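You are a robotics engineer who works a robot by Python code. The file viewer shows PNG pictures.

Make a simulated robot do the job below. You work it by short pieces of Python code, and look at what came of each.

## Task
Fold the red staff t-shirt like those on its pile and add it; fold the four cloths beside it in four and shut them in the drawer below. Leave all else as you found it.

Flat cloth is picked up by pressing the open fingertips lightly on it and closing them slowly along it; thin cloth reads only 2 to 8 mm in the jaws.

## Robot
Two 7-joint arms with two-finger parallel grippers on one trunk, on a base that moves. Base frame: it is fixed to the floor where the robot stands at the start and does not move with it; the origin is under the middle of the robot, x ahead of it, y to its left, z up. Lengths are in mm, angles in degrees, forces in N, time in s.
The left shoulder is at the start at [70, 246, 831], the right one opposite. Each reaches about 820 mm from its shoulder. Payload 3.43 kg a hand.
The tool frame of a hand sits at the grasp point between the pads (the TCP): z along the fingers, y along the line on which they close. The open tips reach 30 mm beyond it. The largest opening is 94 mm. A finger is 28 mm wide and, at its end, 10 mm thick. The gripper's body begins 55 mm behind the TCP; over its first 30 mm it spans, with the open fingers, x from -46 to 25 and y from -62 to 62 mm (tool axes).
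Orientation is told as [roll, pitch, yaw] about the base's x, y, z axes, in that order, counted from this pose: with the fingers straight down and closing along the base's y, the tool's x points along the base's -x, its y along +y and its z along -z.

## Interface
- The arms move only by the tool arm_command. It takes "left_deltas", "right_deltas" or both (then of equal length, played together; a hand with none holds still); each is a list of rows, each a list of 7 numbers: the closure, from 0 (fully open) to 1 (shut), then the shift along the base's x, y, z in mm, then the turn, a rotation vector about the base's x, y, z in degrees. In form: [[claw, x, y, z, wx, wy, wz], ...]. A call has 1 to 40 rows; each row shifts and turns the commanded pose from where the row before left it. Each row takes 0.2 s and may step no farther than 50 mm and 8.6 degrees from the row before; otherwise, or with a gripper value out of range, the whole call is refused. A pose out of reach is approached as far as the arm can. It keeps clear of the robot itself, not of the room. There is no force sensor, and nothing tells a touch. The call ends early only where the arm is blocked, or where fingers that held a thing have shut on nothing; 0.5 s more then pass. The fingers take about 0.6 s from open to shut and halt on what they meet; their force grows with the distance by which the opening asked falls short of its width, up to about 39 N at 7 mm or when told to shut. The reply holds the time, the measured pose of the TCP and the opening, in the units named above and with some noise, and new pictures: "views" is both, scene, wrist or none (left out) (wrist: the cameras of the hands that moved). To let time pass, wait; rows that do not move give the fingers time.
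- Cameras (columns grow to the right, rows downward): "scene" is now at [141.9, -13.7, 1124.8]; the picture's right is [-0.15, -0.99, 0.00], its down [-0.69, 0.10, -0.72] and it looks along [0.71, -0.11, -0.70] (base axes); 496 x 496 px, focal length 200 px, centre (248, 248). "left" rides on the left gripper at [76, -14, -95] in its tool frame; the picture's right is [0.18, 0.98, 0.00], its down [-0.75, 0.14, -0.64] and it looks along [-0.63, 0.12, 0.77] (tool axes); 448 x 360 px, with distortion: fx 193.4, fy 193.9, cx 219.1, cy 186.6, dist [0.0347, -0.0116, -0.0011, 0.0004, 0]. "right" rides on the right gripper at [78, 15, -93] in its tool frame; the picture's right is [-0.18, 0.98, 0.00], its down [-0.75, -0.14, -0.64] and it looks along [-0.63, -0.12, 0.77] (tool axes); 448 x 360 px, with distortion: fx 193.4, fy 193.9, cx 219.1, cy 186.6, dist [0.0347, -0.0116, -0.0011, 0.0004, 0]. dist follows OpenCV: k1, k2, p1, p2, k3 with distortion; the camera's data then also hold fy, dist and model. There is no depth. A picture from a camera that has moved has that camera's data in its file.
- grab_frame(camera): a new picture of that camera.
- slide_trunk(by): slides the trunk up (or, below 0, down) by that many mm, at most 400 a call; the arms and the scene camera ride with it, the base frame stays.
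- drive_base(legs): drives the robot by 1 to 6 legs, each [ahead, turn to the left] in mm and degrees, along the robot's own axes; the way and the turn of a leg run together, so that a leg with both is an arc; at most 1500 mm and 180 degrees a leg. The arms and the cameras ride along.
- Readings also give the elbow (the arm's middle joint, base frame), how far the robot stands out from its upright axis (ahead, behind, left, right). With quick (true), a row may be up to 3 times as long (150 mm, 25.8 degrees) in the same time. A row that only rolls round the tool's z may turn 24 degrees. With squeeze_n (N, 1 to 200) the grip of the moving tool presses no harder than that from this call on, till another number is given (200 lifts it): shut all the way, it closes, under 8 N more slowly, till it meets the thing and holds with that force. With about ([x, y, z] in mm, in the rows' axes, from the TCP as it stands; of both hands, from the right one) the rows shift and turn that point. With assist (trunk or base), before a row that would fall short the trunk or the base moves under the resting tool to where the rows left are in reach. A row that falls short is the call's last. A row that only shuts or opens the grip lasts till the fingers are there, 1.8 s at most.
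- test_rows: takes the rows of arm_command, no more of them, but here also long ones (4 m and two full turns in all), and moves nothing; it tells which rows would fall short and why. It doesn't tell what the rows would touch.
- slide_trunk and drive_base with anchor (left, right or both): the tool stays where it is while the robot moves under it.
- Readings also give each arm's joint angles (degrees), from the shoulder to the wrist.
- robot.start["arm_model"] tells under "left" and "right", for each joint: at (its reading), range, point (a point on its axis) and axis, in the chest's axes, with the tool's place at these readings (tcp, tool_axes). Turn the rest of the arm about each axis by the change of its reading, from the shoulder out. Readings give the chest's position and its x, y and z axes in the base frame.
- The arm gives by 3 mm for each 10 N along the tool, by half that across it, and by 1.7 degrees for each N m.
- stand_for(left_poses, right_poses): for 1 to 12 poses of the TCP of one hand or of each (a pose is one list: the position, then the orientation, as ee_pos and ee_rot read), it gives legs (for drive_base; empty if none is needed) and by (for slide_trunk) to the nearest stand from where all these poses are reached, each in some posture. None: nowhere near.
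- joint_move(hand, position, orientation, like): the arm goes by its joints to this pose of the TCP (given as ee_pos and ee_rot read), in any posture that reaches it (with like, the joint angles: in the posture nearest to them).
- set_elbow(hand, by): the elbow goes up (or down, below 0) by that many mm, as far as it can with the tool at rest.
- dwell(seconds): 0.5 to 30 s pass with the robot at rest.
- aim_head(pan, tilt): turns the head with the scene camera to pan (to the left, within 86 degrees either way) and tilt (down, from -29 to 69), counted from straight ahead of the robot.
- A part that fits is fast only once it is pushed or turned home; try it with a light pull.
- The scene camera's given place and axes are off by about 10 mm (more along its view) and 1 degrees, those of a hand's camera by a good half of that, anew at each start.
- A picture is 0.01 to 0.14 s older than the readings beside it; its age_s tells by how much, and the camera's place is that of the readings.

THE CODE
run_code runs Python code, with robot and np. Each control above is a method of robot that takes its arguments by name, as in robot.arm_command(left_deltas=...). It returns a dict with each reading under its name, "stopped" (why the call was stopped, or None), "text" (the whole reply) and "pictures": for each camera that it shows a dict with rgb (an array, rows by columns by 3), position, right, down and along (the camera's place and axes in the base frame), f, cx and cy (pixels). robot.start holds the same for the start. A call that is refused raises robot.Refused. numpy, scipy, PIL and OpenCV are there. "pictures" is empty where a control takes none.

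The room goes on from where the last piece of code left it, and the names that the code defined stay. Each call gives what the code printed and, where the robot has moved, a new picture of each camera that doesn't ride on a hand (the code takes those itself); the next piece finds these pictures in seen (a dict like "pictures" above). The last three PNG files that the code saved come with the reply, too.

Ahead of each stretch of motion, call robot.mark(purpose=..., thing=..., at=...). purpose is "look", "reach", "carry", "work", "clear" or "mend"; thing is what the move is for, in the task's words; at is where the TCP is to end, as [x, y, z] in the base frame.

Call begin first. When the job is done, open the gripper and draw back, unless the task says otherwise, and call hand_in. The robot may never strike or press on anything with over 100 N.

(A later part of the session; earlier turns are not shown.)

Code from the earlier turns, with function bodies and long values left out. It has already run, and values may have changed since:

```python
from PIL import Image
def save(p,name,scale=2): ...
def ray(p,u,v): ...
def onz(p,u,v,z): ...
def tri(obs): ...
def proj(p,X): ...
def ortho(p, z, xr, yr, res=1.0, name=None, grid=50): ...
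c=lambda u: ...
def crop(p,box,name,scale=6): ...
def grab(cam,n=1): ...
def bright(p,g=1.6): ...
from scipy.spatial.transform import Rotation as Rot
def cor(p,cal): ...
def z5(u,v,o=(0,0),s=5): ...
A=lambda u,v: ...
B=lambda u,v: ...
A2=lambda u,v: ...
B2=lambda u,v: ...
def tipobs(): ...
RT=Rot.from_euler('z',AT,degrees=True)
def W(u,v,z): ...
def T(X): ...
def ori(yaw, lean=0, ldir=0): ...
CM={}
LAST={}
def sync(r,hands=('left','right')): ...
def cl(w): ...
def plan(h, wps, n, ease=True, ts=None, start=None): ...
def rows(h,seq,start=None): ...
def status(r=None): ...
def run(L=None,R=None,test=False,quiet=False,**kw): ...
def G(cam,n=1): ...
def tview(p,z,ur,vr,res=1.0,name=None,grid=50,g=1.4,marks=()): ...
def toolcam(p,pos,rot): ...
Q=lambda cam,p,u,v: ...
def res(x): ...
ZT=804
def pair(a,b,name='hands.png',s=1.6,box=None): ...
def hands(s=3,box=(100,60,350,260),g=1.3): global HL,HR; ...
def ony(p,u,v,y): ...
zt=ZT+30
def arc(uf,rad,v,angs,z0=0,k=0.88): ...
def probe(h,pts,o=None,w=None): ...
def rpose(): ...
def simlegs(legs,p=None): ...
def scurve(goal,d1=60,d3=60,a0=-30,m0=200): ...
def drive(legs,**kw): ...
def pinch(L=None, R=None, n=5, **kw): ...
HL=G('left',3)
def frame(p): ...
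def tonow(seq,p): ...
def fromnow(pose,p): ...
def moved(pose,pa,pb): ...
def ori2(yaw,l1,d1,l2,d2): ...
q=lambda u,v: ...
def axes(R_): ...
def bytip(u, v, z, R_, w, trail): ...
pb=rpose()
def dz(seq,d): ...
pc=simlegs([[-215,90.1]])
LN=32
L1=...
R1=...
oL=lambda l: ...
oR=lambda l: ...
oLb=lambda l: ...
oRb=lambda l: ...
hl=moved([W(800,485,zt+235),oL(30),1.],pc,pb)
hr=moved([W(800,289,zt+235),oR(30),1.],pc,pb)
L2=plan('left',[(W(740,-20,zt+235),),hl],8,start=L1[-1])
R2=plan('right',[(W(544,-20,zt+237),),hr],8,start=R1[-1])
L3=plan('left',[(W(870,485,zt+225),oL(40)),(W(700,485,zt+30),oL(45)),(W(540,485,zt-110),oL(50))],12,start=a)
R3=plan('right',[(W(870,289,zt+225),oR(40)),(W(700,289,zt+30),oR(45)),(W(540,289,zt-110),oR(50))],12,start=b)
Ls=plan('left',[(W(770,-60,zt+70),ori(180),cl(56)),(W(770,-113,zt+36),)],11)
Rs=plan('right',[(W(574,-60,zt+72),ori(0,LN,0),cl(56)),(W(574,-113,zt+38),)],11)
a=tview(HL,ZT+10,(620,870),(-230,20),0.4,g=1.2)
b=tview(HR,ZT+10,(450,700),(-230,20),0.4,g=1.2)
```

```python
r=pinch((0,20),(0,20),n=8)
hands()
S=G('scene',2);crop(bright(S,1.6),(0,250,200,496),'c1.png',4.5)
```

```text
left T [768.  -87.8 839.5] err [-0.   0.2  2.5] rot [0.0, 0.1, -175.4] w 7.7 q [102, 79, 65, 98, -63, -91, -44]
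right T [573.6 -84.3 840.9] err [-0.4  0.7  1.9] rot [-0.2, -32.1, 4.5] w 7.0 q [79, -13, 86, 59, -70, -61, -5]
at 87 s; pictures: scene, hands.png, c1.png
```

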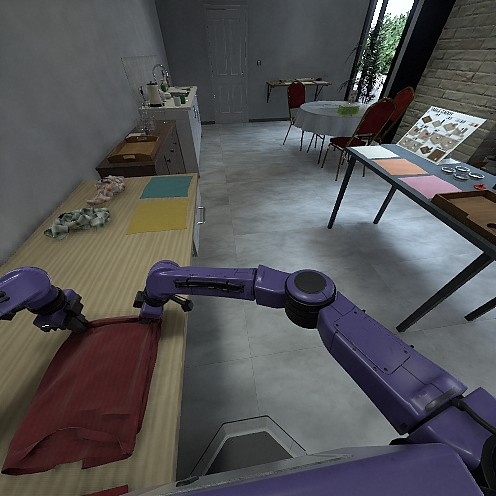

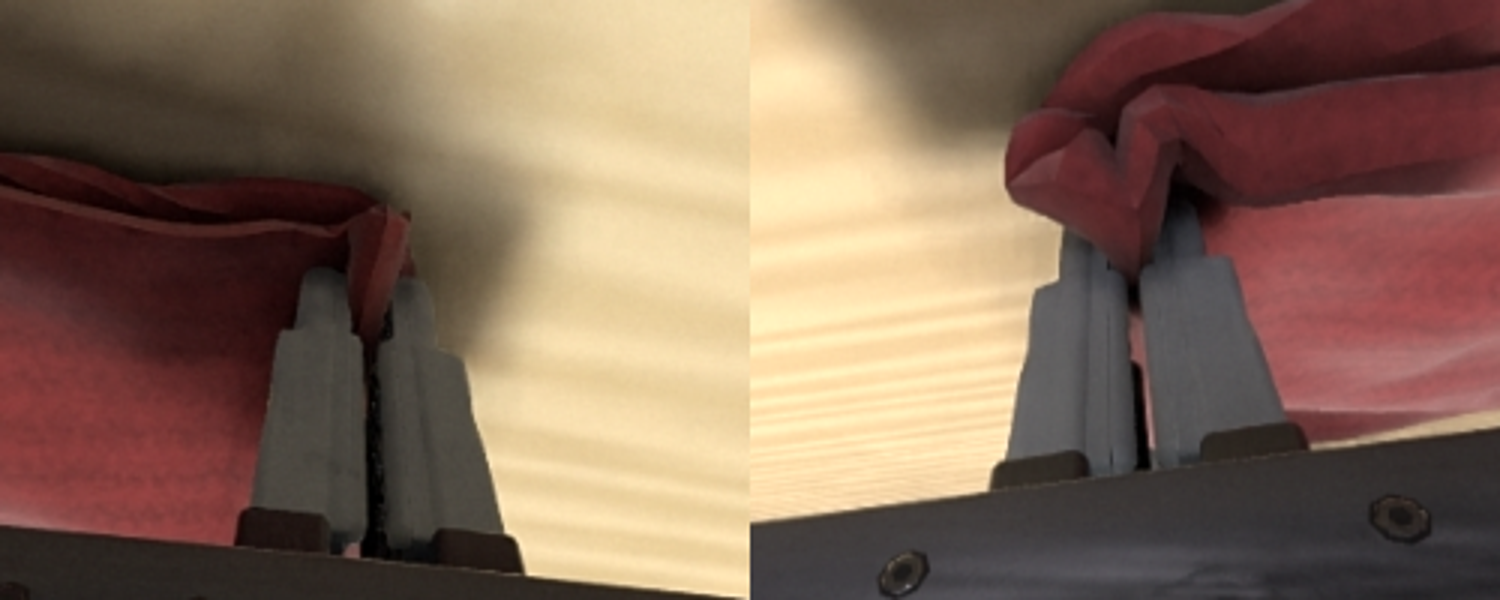

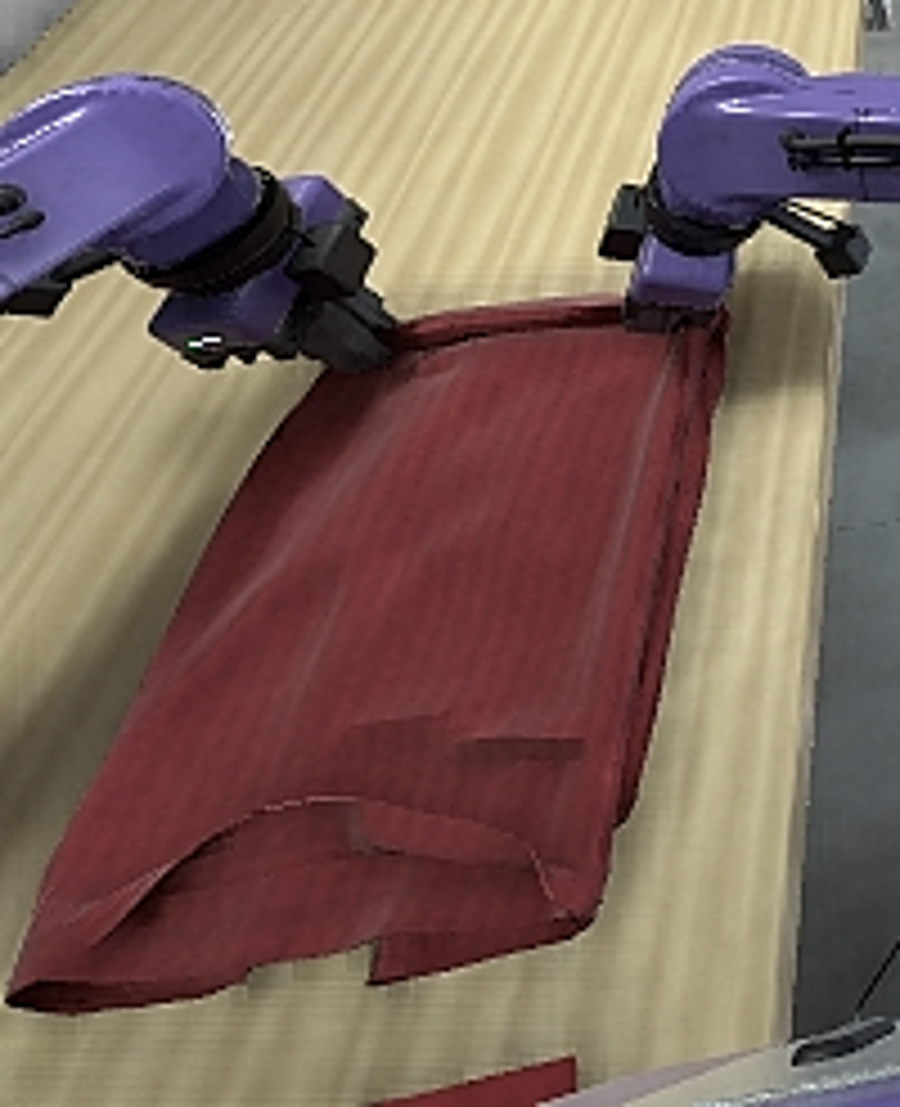

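```python
robot.mark(purpose="carry",thing="red staff t-shirt to its pile",at=W(540,485,zt+45).round().tolist())
Ls=plan('left',[(W(768,-82,zt+60),),(W(768,-55,zt+135),oLb(8)),(W(768,-10,zt+205),oLb(15))],12)
Rs=plan('right',[(W(574,-79,zt+61),),(W(574,-53,zt+136),oRb(8)),(W(574,-10,zt+206),oRb(15))],12)
r=run(Ls,Rs)
print(LAST['trunk travel left (down, up)'])
def trunk(by,**kw):
    r=robot.slide_trunk(by=by,**kw);sync(r);print(r['stopped'],r['chest position']);status(r);return r
if min(LAST['left_width'],LAST['right_width'])>4:
    r=trunk(150)
hands(s=1.6,box=None)
S=G('scene',2);crop(bright(S,1.6),(0,200,300,496),'c1.png',3.5)
```

```text
left T [ 768.7   -9.3 1038.4] err [ 0.7  0.7 -0.6] rot [15.0, 0.0, -175.3] w 7.4 q [123, 101, 82, 121, -45, -124, -26]
right T [ 573.7   -9.2 1040. ] err [-0.3  0.8  0. ] rot [-17.8, -30.7, 13.6] w 6.7 q [107, -7, 92, 86, -71, -70, 23]
[-681.0, 159.0]
None [287.9, 406.4, 1250.0]
left T [ 769.8  -10.1 1188. ] err [0. 0. 0.] rot [15.1, 0.0, -175.3] w 7.4 q [121, 101, 84, 121, -45, -124, -26]
right T [ 574.2   -9.8 1188.7] err [0. 0. 0.] rot [-17.7, -30.7, 13.6] w 6.7 q [106, -7, 92, 86, -72, -71, 23]
at 93 s; pictures: scene, hands.png, c1.png
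```

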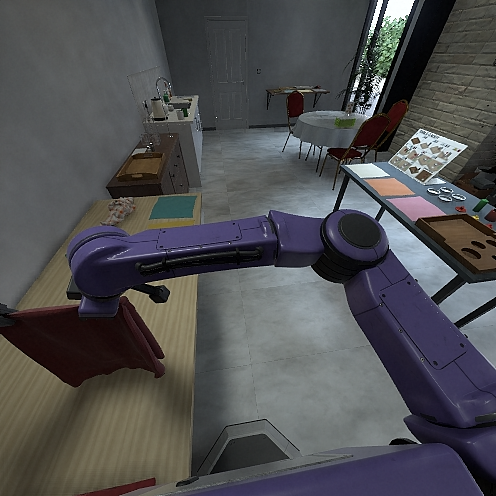

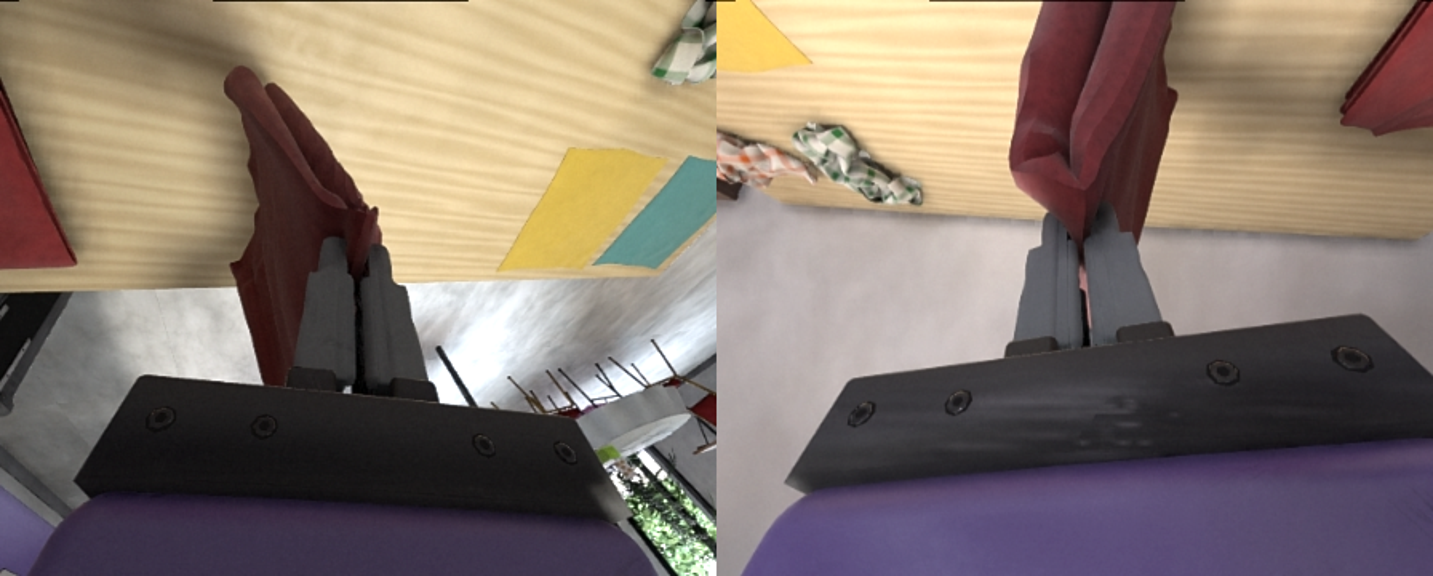

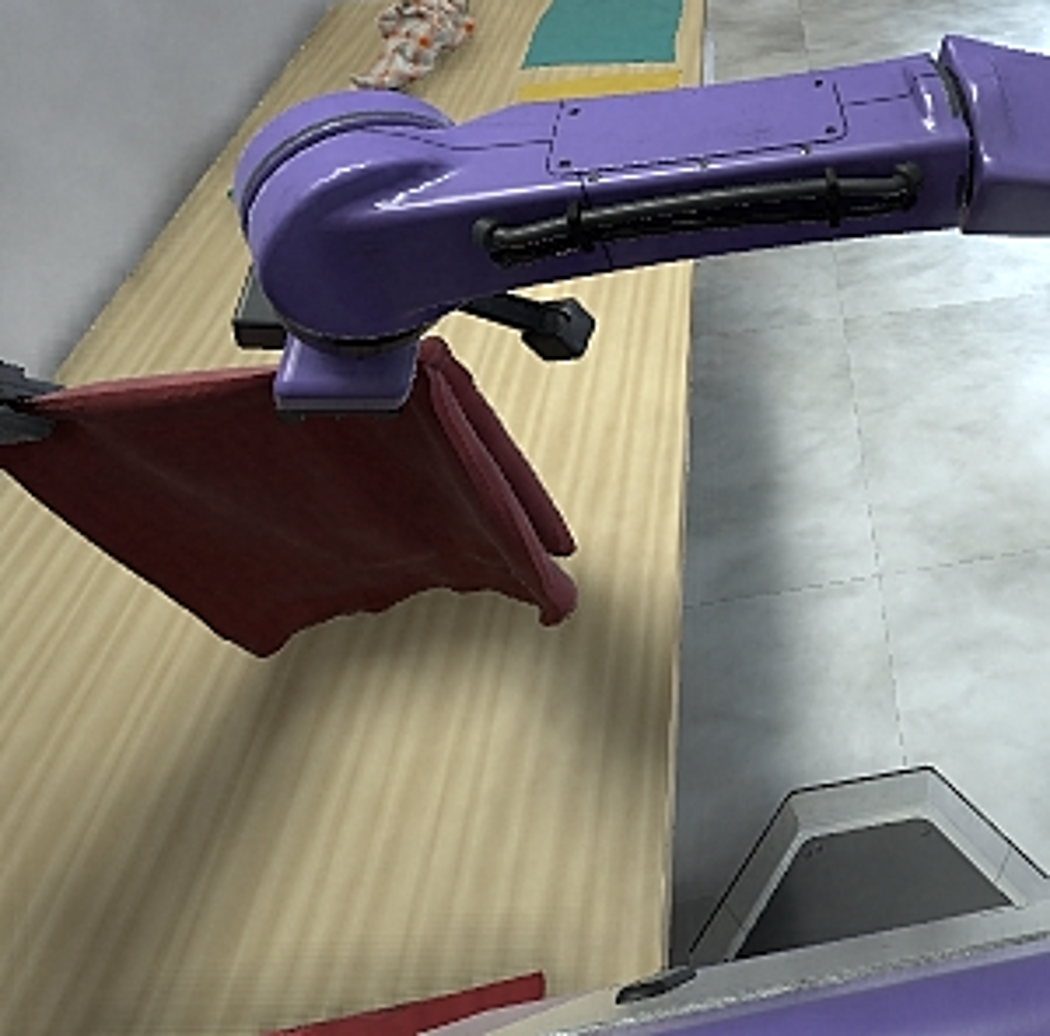

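```python
pb=rpose();legs=[[-215,round(-pb[2],1)]];pc=simlegs(legs)
hl=moved([W(790,485,1246),oL(35),1.],pc,pb);hr=moved([W(790,291,1246),oR(35),1.],pc,pb)
Ls=plan('left',[(W(700,-40,1232),oLb(22)),hl],20)
Rs=plan('right',[(W(506,-40,1232),oRb(22)),hr],20)
t=run(Ls,Rs,test=True)
if 'every row' in t['text']:
    r=run(Ls,Rs)
    r=drive(legs)
    hands(s=1.6,box=None)
    S=G('scene',2);save(bright(S,1.5),'scene.png',2.4)
```

```text
every row is in reach
left T [ 278.2 -227.1 1246.4] err [-0.9  0.5  0.4] rot [34.7, -0.1, -175.6] w 7.4 q [113, 7, 85, 72, -70, -97, 6]
right T [  84.7 -226.5 1246.9] err [-0.4  0.8  0.9] rot [-39.2, -25.6, 23.8] w 6.7 q [94, 60, 105, 93, -55, -76, -46]
stopped in leg 1: the robot was blocked (the scanner: something stands in the base's way); the commanded pose is now the measured one robot [286.7 469.9 -49.8]
left T [ 650.2  -18.6 1246.4] err [0. 0. 0.] rot [35.1, 0.1, -135.4] w 7.0 q [113, 7, 85, 73, -70, -96, 6]
right T [ 502.4 -144.3 1246.8] err [0. 0. 0.] rot [-39.6, -25.7, 64.7] w 6.4 q [94, 60, 105, 93, -54, -75, -47]
at 105 s; pictures: scene, hands.png, scene.png
```

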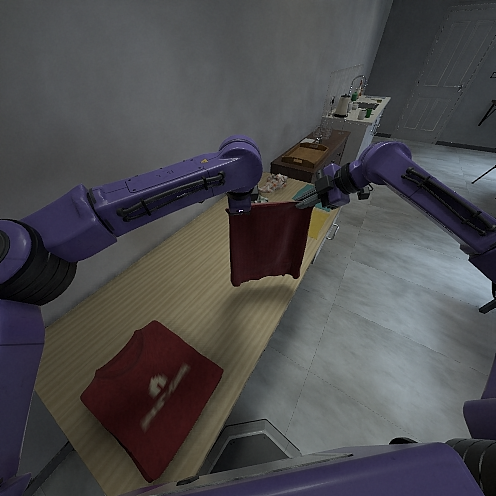

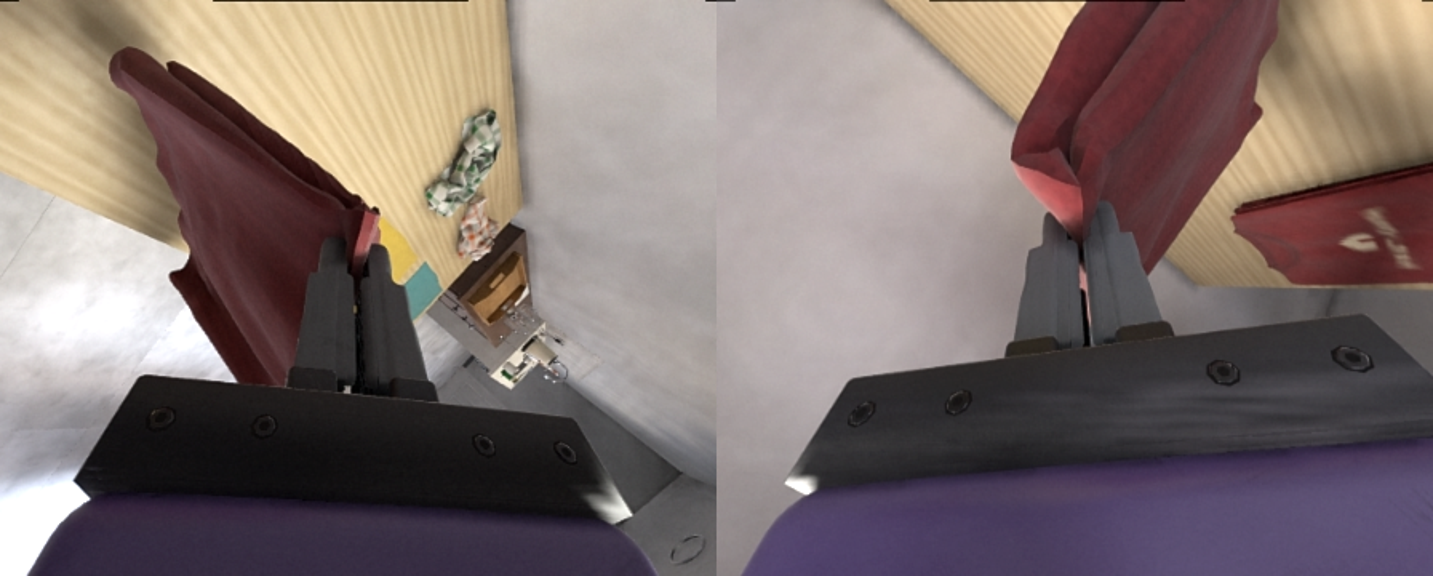

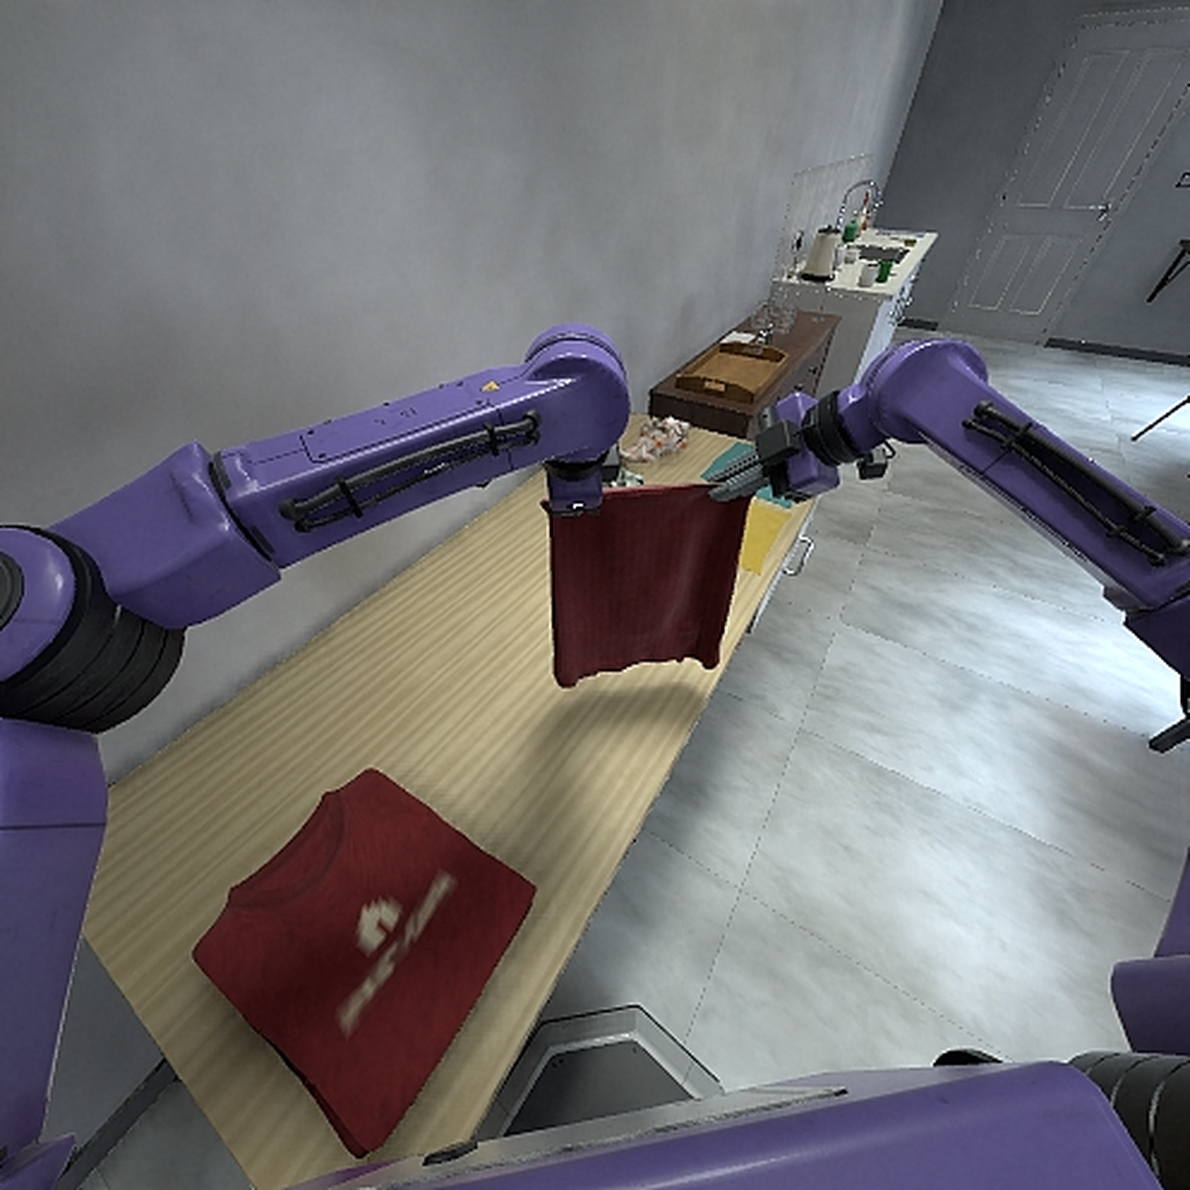

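```python
print(LAST['stands out'])
print('foot',T(onz(S,*z5(1152,745,s=2.4),0)).round(),T(onz(S,*z5(1133,438,s=2.4),0)).round())
print('pile',[T(onz(S,*z5(a,b,s=2.4),833)).round() for a,b in[(372,769),(537,886),(365,1150),(193,953),(328,794),(230,890)]])
save(bright(HR,1.2),'right.png',2.5)
print(robot.stand_for(left_poses=[list(W(540,485,880))+list(oL(50).as_euler('xyz',degrees=True)),list(W(860,485,1210))+list(oL(40).as_euler('xyz',degrees=True))],
  right_poses=[list(W(540,291,880))+list(oR(50).as_euler('xyz',degrees=True)),list(W(860,291,1210))+list(oR(40).as_euler('xyz',degrees=True))])['text'])
```

```text
[640.0, 270.0, 320.0, 560.0]
foot [ -804. -1350.     0.] [-1053. -4144.     0.]
pile [array([857., 258., 833.]), array([542., 250., 833.]), array([547., 522., 833.]), array([852., 529., 833.]), array([881., 319., 833.]), array([881., 468., 833.])]
legs: [[0.0, 45.0], [106.1, 0.0], [0.0, -15.0]]
by: 0.0
at 105 s; pictures: scene, right.png
```

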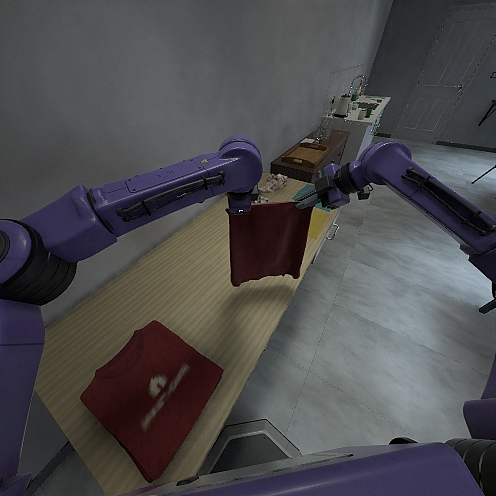

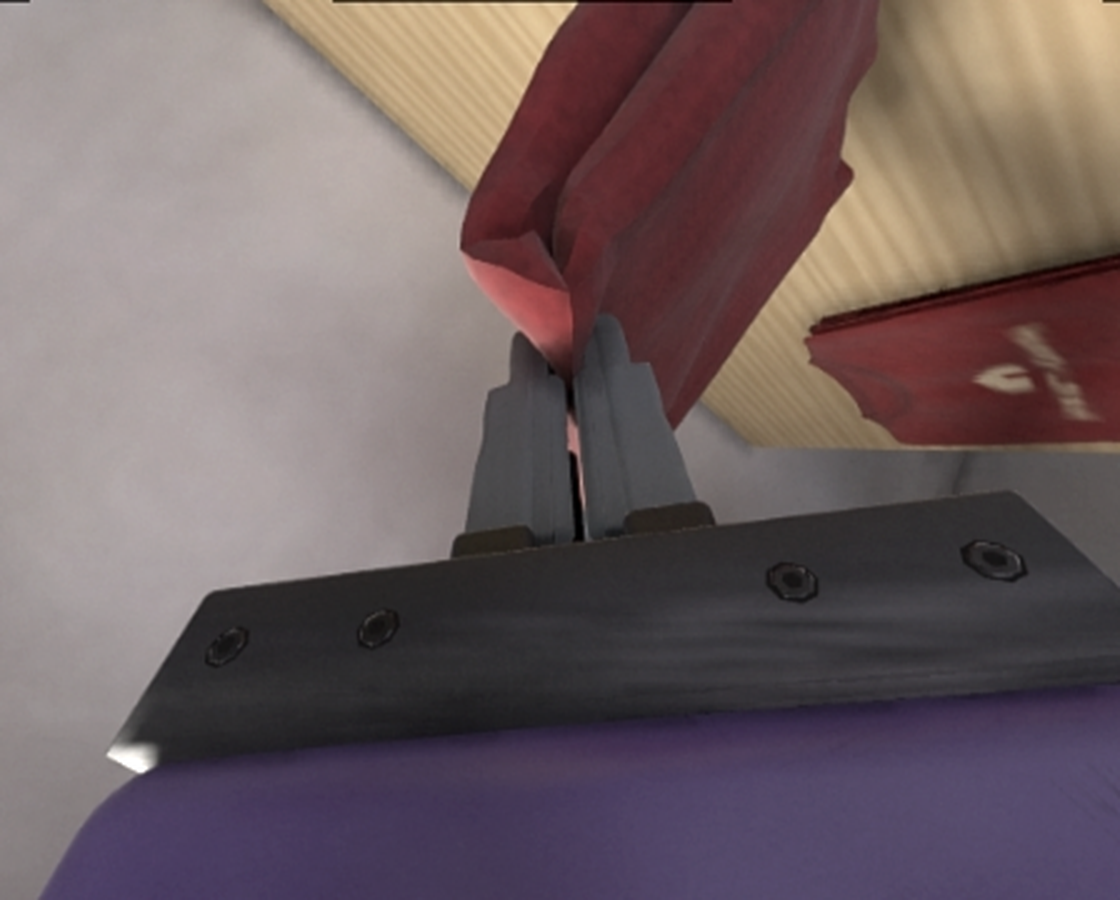

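```python
pb=rpose();pc=[pb[0],pb[1],0]
a=moved(CM['left'],pb,pc);b=moved(CM['right'],pb,pc);print(T(a[0]),T(b[0]))
for ln in (30,22,15):
    L3=plan('left',[(W(885,486,1225),oL(35)),(W(830,486,1150),oL(35)),(W(700,486,1020),oL(35)),(W(560,486,890),oL(ln))],14,start=a)
    R3=plan('right',[(W(885,292,1225),oR(35)),(W(830,292,1150),oR(35)),(W(700,292,1020),oR(35)),(W(560,292,890),oR(ln))],14,start=b)
    t=run(tonow(L3,pc),tonow(R3,pc),test=True)
```

```text
[ 894.42872243  432.23162171 1246.4       ] [ 895.02039877  238.20195923 1246.8       ]
right hand would fall short: row 11, 12, 13, 14 (row 11: joint 4 at its end (1 is at the shoulder); short by 39.0 mm and 1.0 degrees; another posture of the arm reaches the last pose; with assist the robot looks for a place from which the rows are in reach)
every row is in reach
every row is in reach
at 105 s; pictures: scene
```

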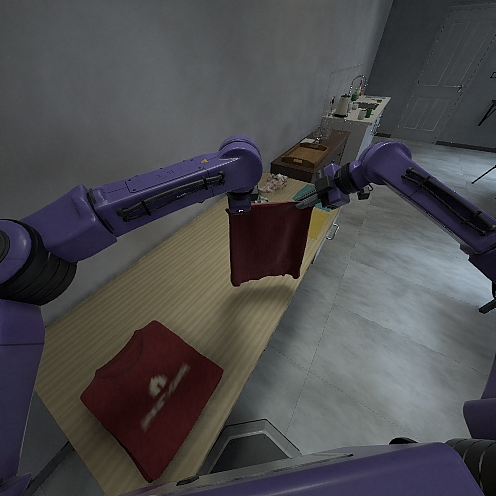

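```python
r=drive([[0,round(-rpose()[2],1)]])
hands(s=1.6,box=None)
S=G('scene',2);save(bright(S,1.5),'scene.png',2.4)
```

```text
None robot [288.5 472.6   0.1]
left T [ 896.2  432.4 1246.2] err [0. 0. 0.] rot [35.1, 0.1, -85.7] w 7.0 q [113, 7, 85, 73, -70, -96, 6]
right T [ 896.1  238.3 1246.8] err [0. 0. 0.] rot [-39.7, -25.7, 114.4] w 6.4 q [94, 60, 105, 93, -54, -75, -47]
at 109 s; pictures: scene, hands.png, scene.png
```

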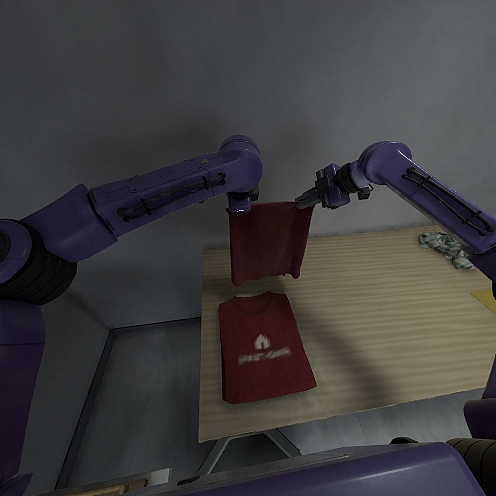

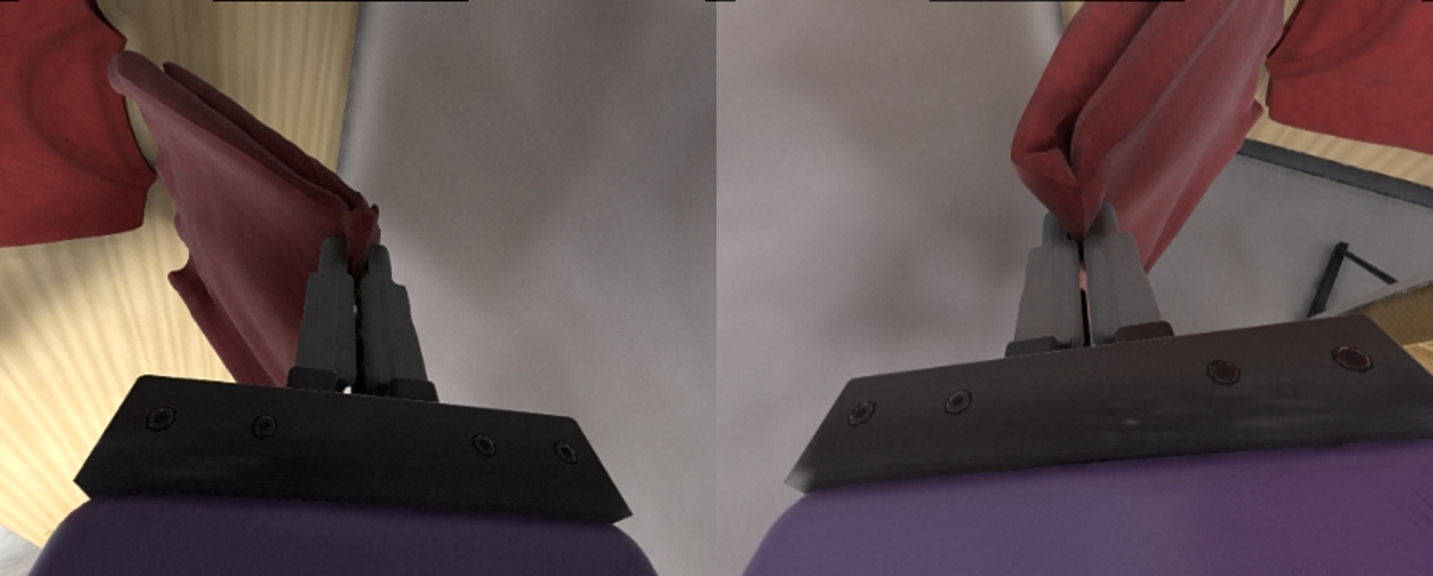

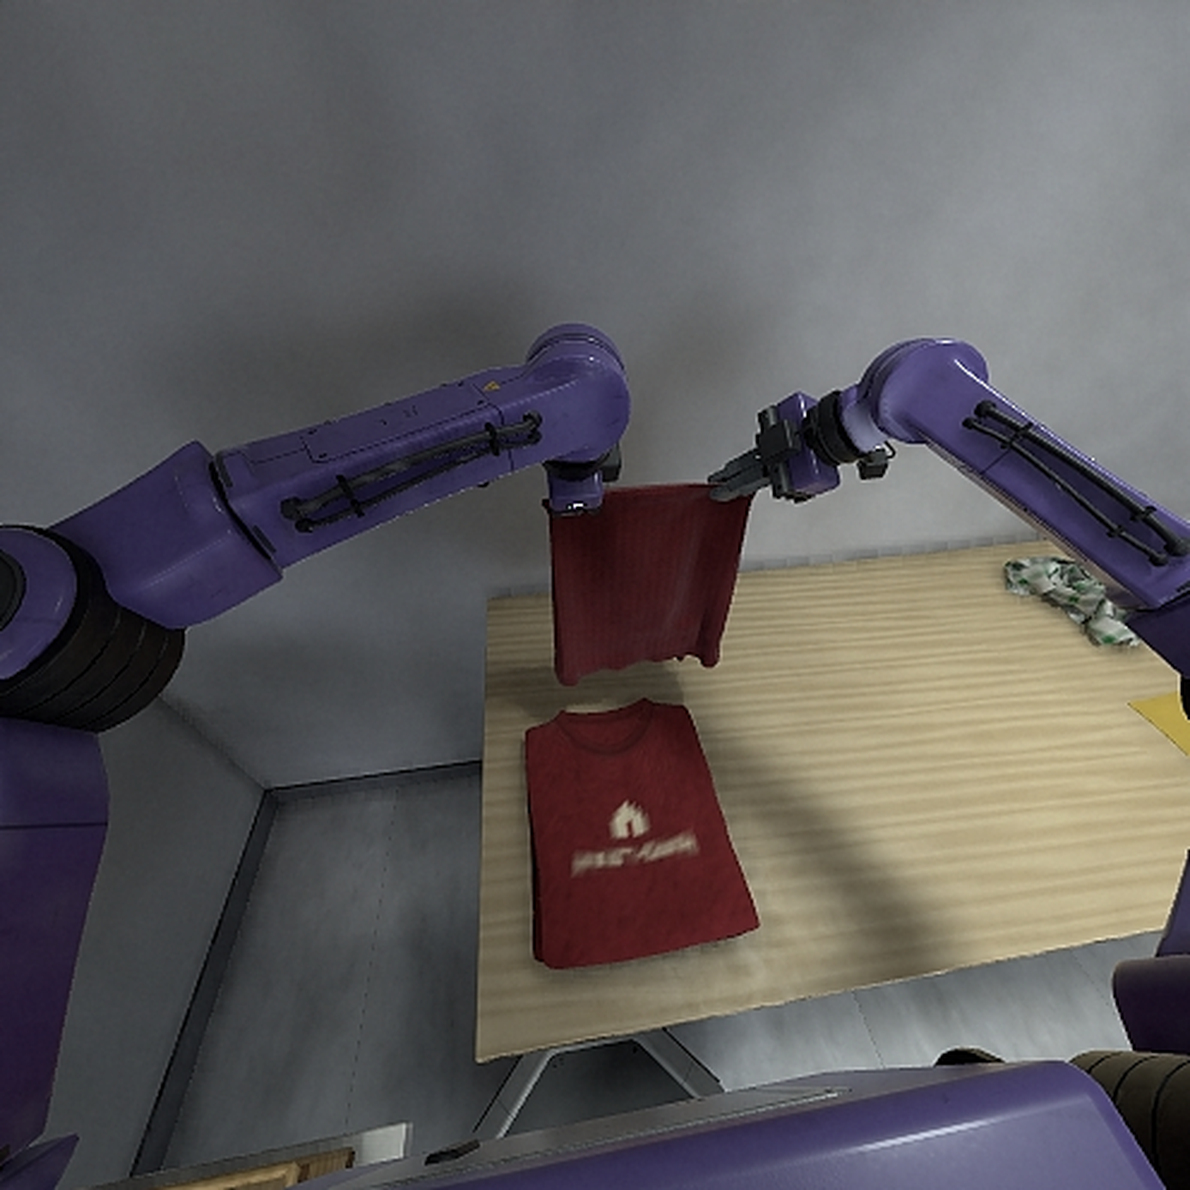

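```python
print(T(tri([(S,)+z5(567,687,s=2.4),(HL,)+z5(122,60,s=1.6)])[0]).round(),T(tri([(S,)+z5(710,668,s=2.4),(HL,)+z5(170,276,s=1.6)])[0]).round())
print('pile',[T(onz(S,*z5(a,b,s=2.4),833)).round() for a,b in[(686,707),(759,925),(548,964),(526,731),(645,698),(561,711)]])
def tipat(u,v,z,R_): return (W(u,v,z)-30*axes(R_)[:,2],R_)
vl,vr=486,486-194+16
path=[(890,1190,35),(862,1150,35),(800,1090,33),(730,1025,30),(660,955,27)]
Ls=plan('left',[tipat(u,vl,z,oL(l)) for u,z,l in path],18)
Rs=plan('right',[tipat(u,vr,z+4,oR(l)) for u,z,l in path],18)
print(T(Rs[-1][0]),T(Ls[-1][0]))
t=run(Ls,Rs,test=True)
if 'every row' in t['text']:
    r=run(Ls,Rs)
    hands(s=1.6,box=None)
    S=G('scene',2);crop(bright(S,1.8),(170,240,370,440),'c1.png',5)
```

```text
[873. 458. 908.] [869. 226. 917.]
pile [array([855., 257., 833.]), array([538., 253., 833.]), array([537., 516., 833.]), array([850., 530., 833.]), array([883., 323., 833.]), array([879., 469., 833.])]
[648.44982663 292.10242207 981.6684916 ] [646.38028501 486.         981.73019573]
every row is in reach
left T [646.1 486.9 981.5] err [-0.3  0.9 -0.2] rot [26.9, 0.0, -85.4] w 7.0 q [101, 18, 64, 129, -94, -92, 56]
right T [648.2 292.3 982.2] err [-0.2  0.2  0.5] rot [-31.0, -28.0, 110.3] w 6.4 q [70, 89, 81, 144, -110, -38, -26]
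at 114 s; pictures: scene, hands.png, c1.png
```

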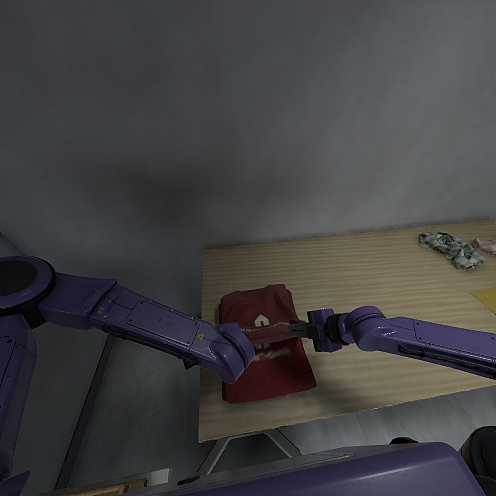

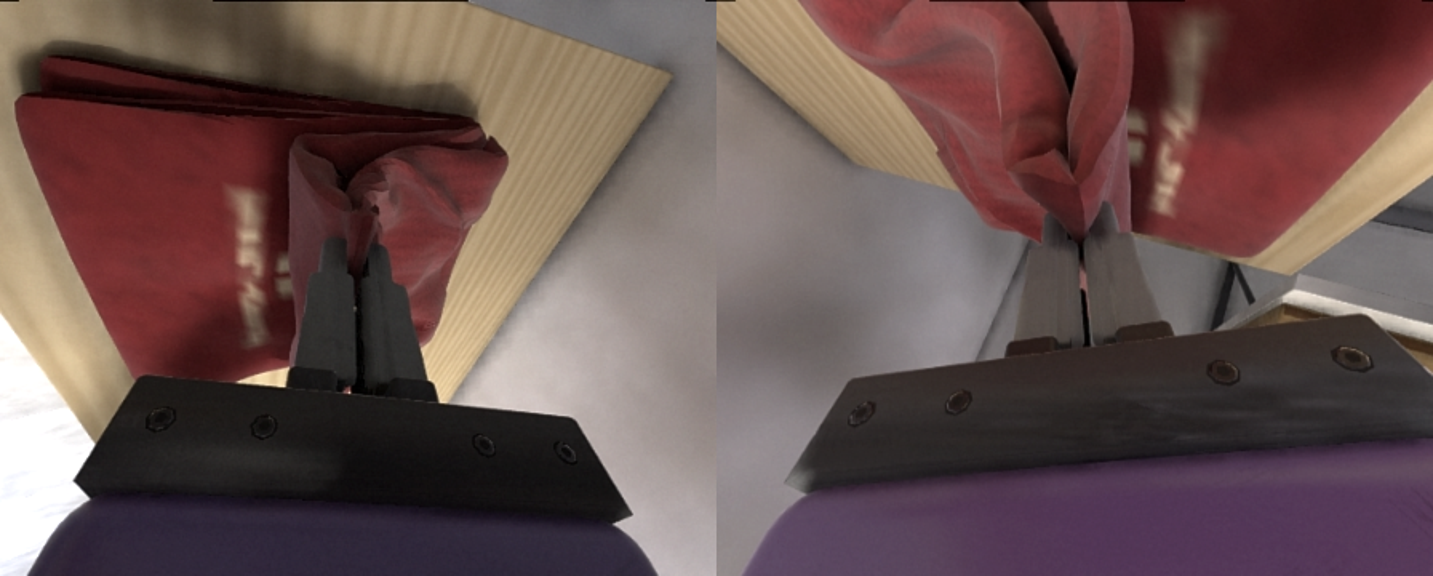

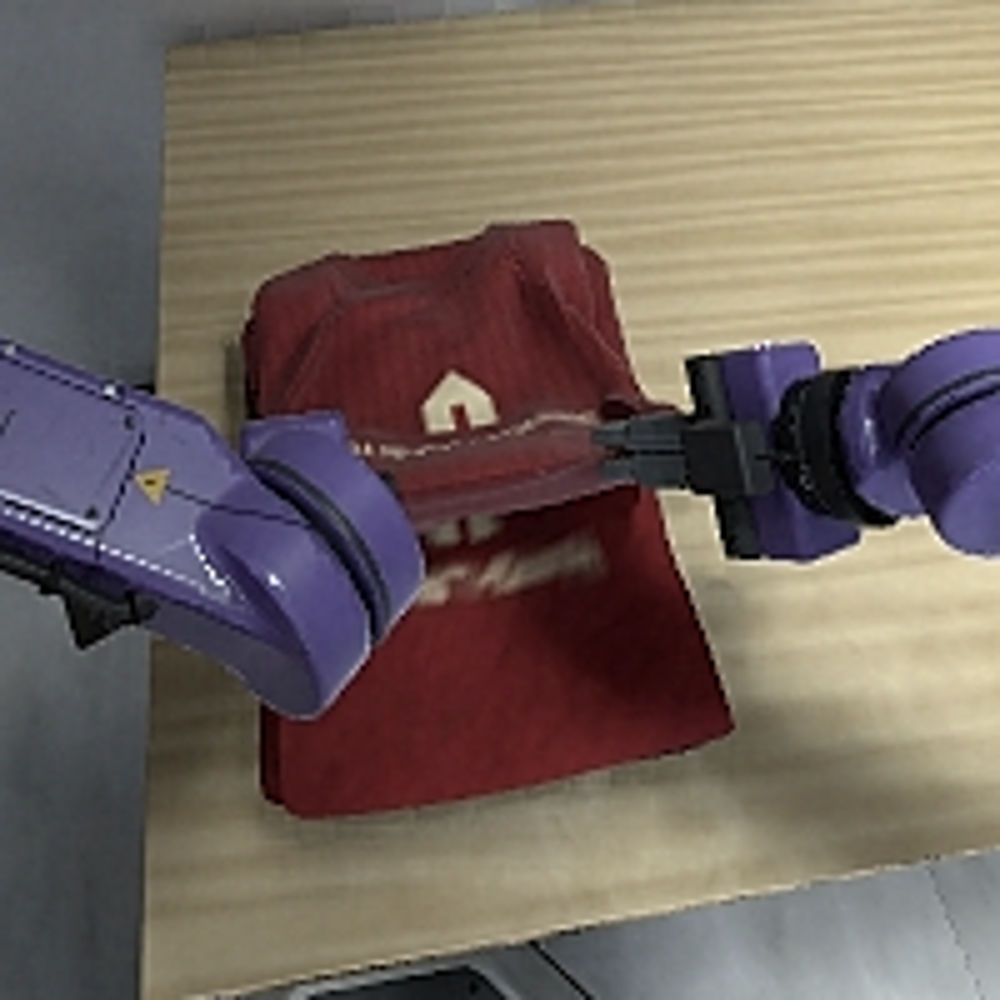

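```python
S=G('scene',4);HL=G('left',2);HR=G('right',2)
tview(S,848,(480,960),(180,600),0.45,'o1.png',50,g=2.0)
crop(bright(HL,1.6),(160,50,340,240),'c1.png',5)
crop(bright(HR,1.4),(30,0,280,170),'c2.png',4.5)
```

```text
at 115 s; pictures: o1.png, c1.png, c2.png
```

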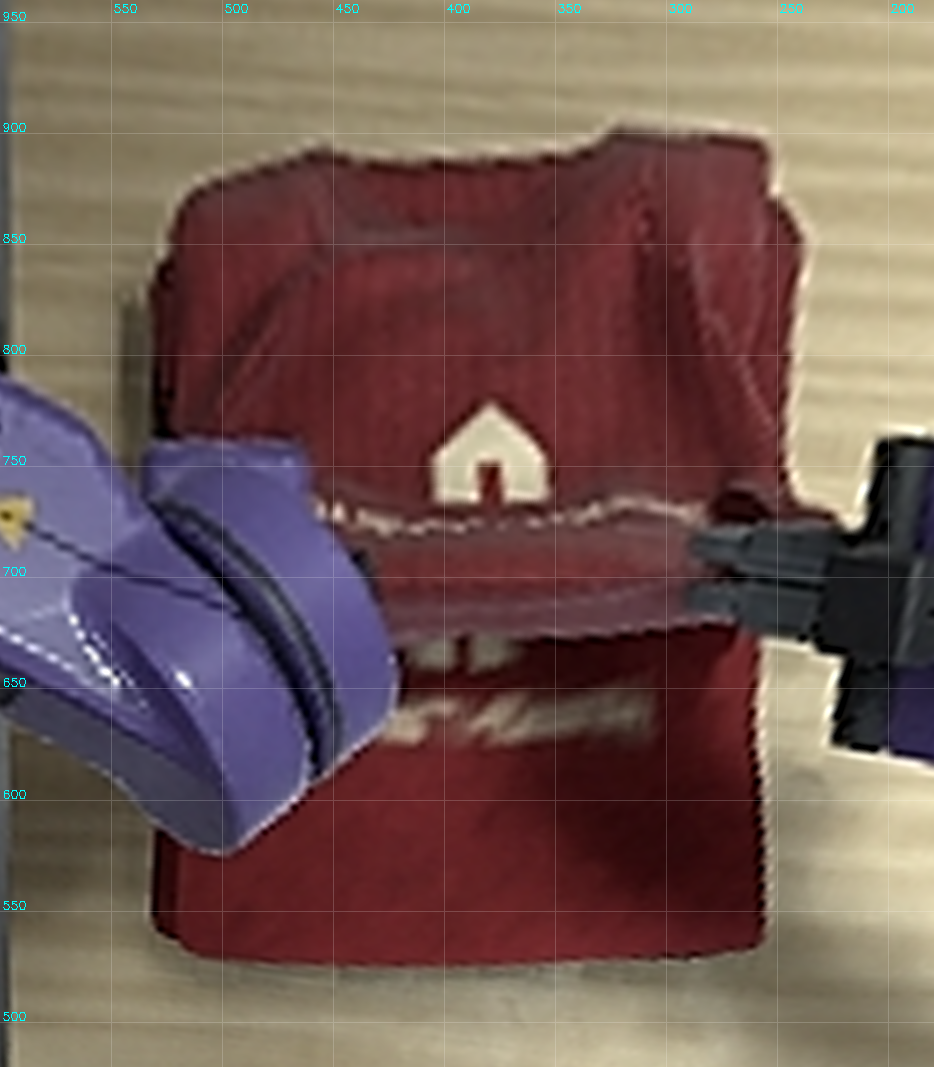

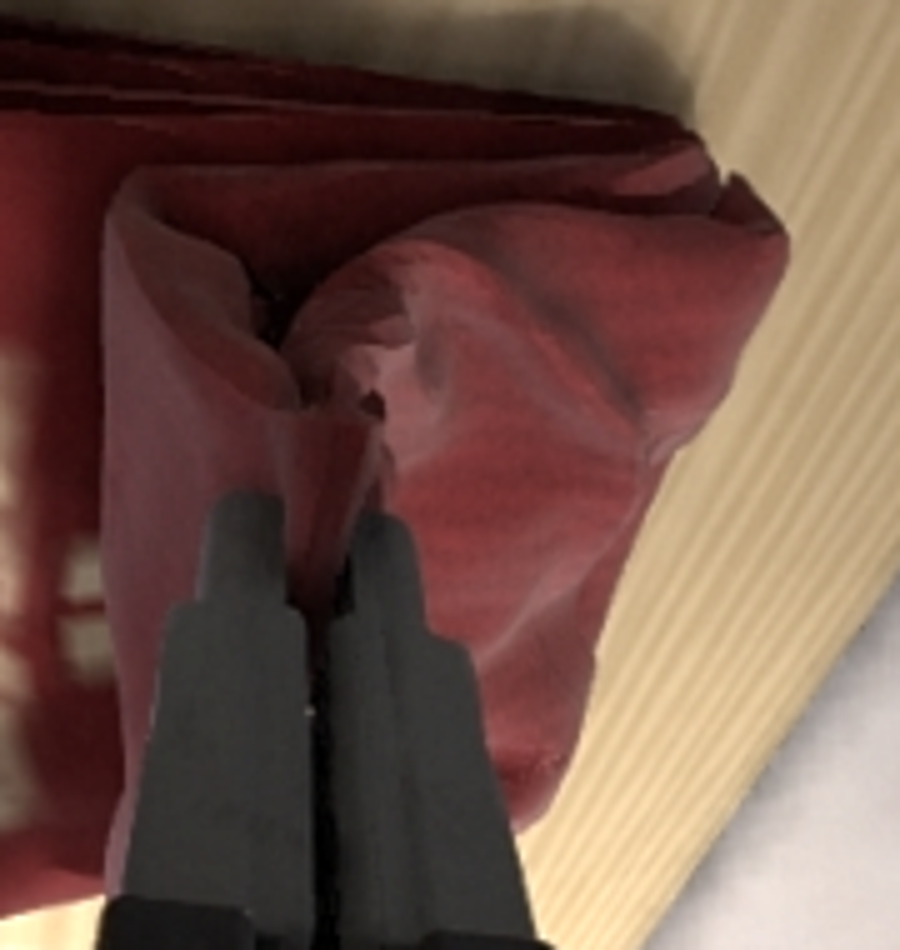

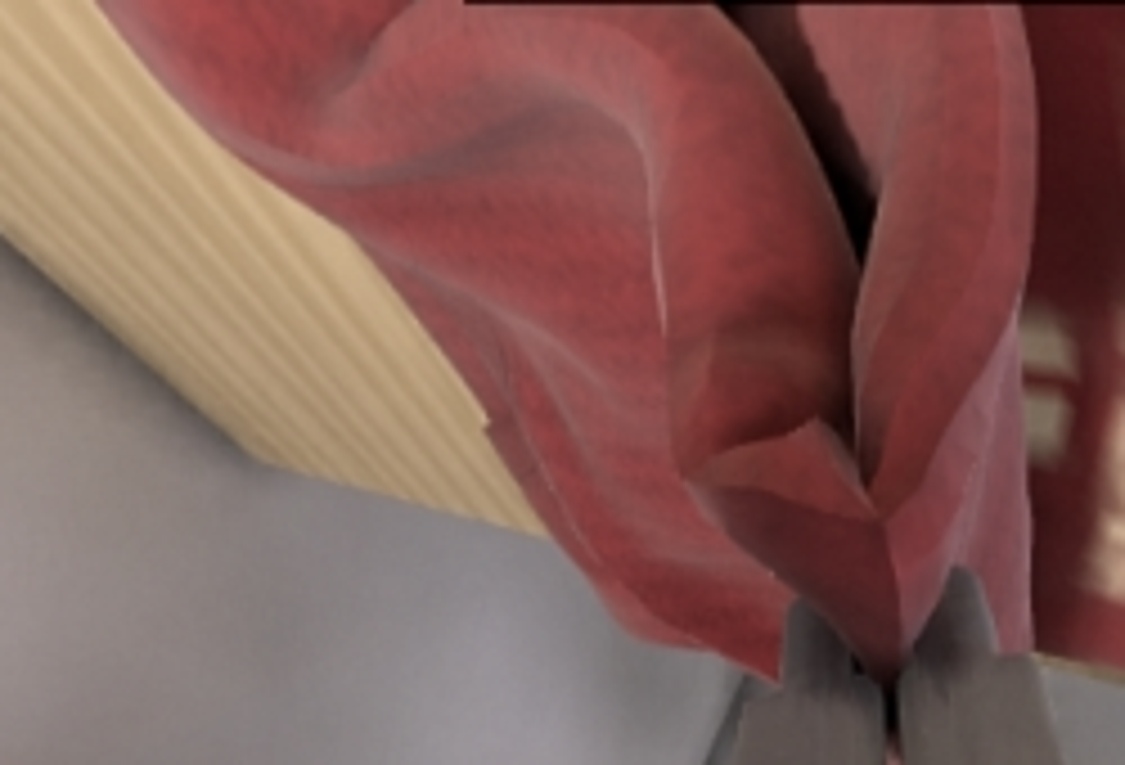

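```python
path=[(615,915,22),(578,882,19),(556,862,17)]
Ls=plan('left',[tipat(u,vl+2,z,oL(l)) for u,z,l in path],10)
Rs=plan('right',[tipat(u,vr+2,z+5,oR(l)) for u,z,l in path],10)
t=run(Ls,Rs,test=True)
if 'every row' in t['text']:
    r=run(Ls,Rs)
    hands(s=1.6,box=None)
    S=G('scene',3);tview(S,850,(480,960),(180,600),0.45,'o1.png',50,g=2.0)
```

```text
right hand would fall short: row 3, 5 (row 3: joint 4 at its end (1 is at the shoulder); short by 15.0 mm and 1.0 degrees; another posture of the arm reaches the last pose; with assist the robot looks for a place from which the rows are in reach)
at 115 s; pictures: scene
```

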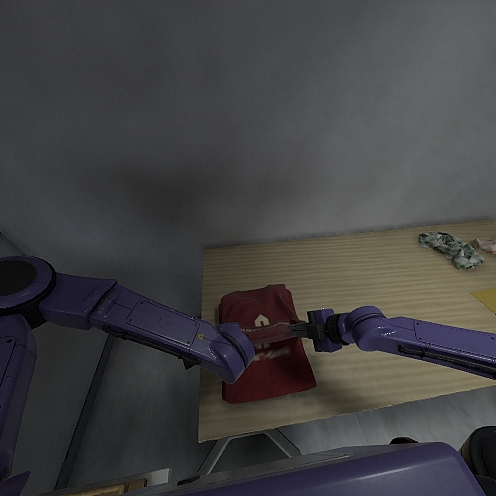

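```python
path=[(625,912,20),(585,878,15),(556,862,12)]
Ls=plan('left',[tipat(u,vl+2,z,oL(l)) for u,z,l in path],10)
Rs=plan('right',[tipat(u,vr+2,z+5,oR(l)) for u,z,l in path],10)
t=run(Ls,Rs,test=True)
if 'every row' in t['text']:
    r=run(Ls,Rs)
    hands(s=1.6,box=None)
    S=G('scene',3);tview(S,850,(480,960),(180,600),0.45,'o1.png',50,g=2.0)
```

```text
every row is in reach
left T [549.7 488.6 891.7] err [-0.   0.6  0.4] rot [12.0, 0.0, -85.6] w 7.0 q [88, 13, 57, 129, -100, -86, 60]
right T [551.2 294.4 892.4] err [0.5 0.3 0.5] rot [-14.0, -31.1, 101.7] w 6.4 q [59, 88, 70, 143, -121, -34, -22]
at 118 s; pictures: scene, hands.png, o1.png
```

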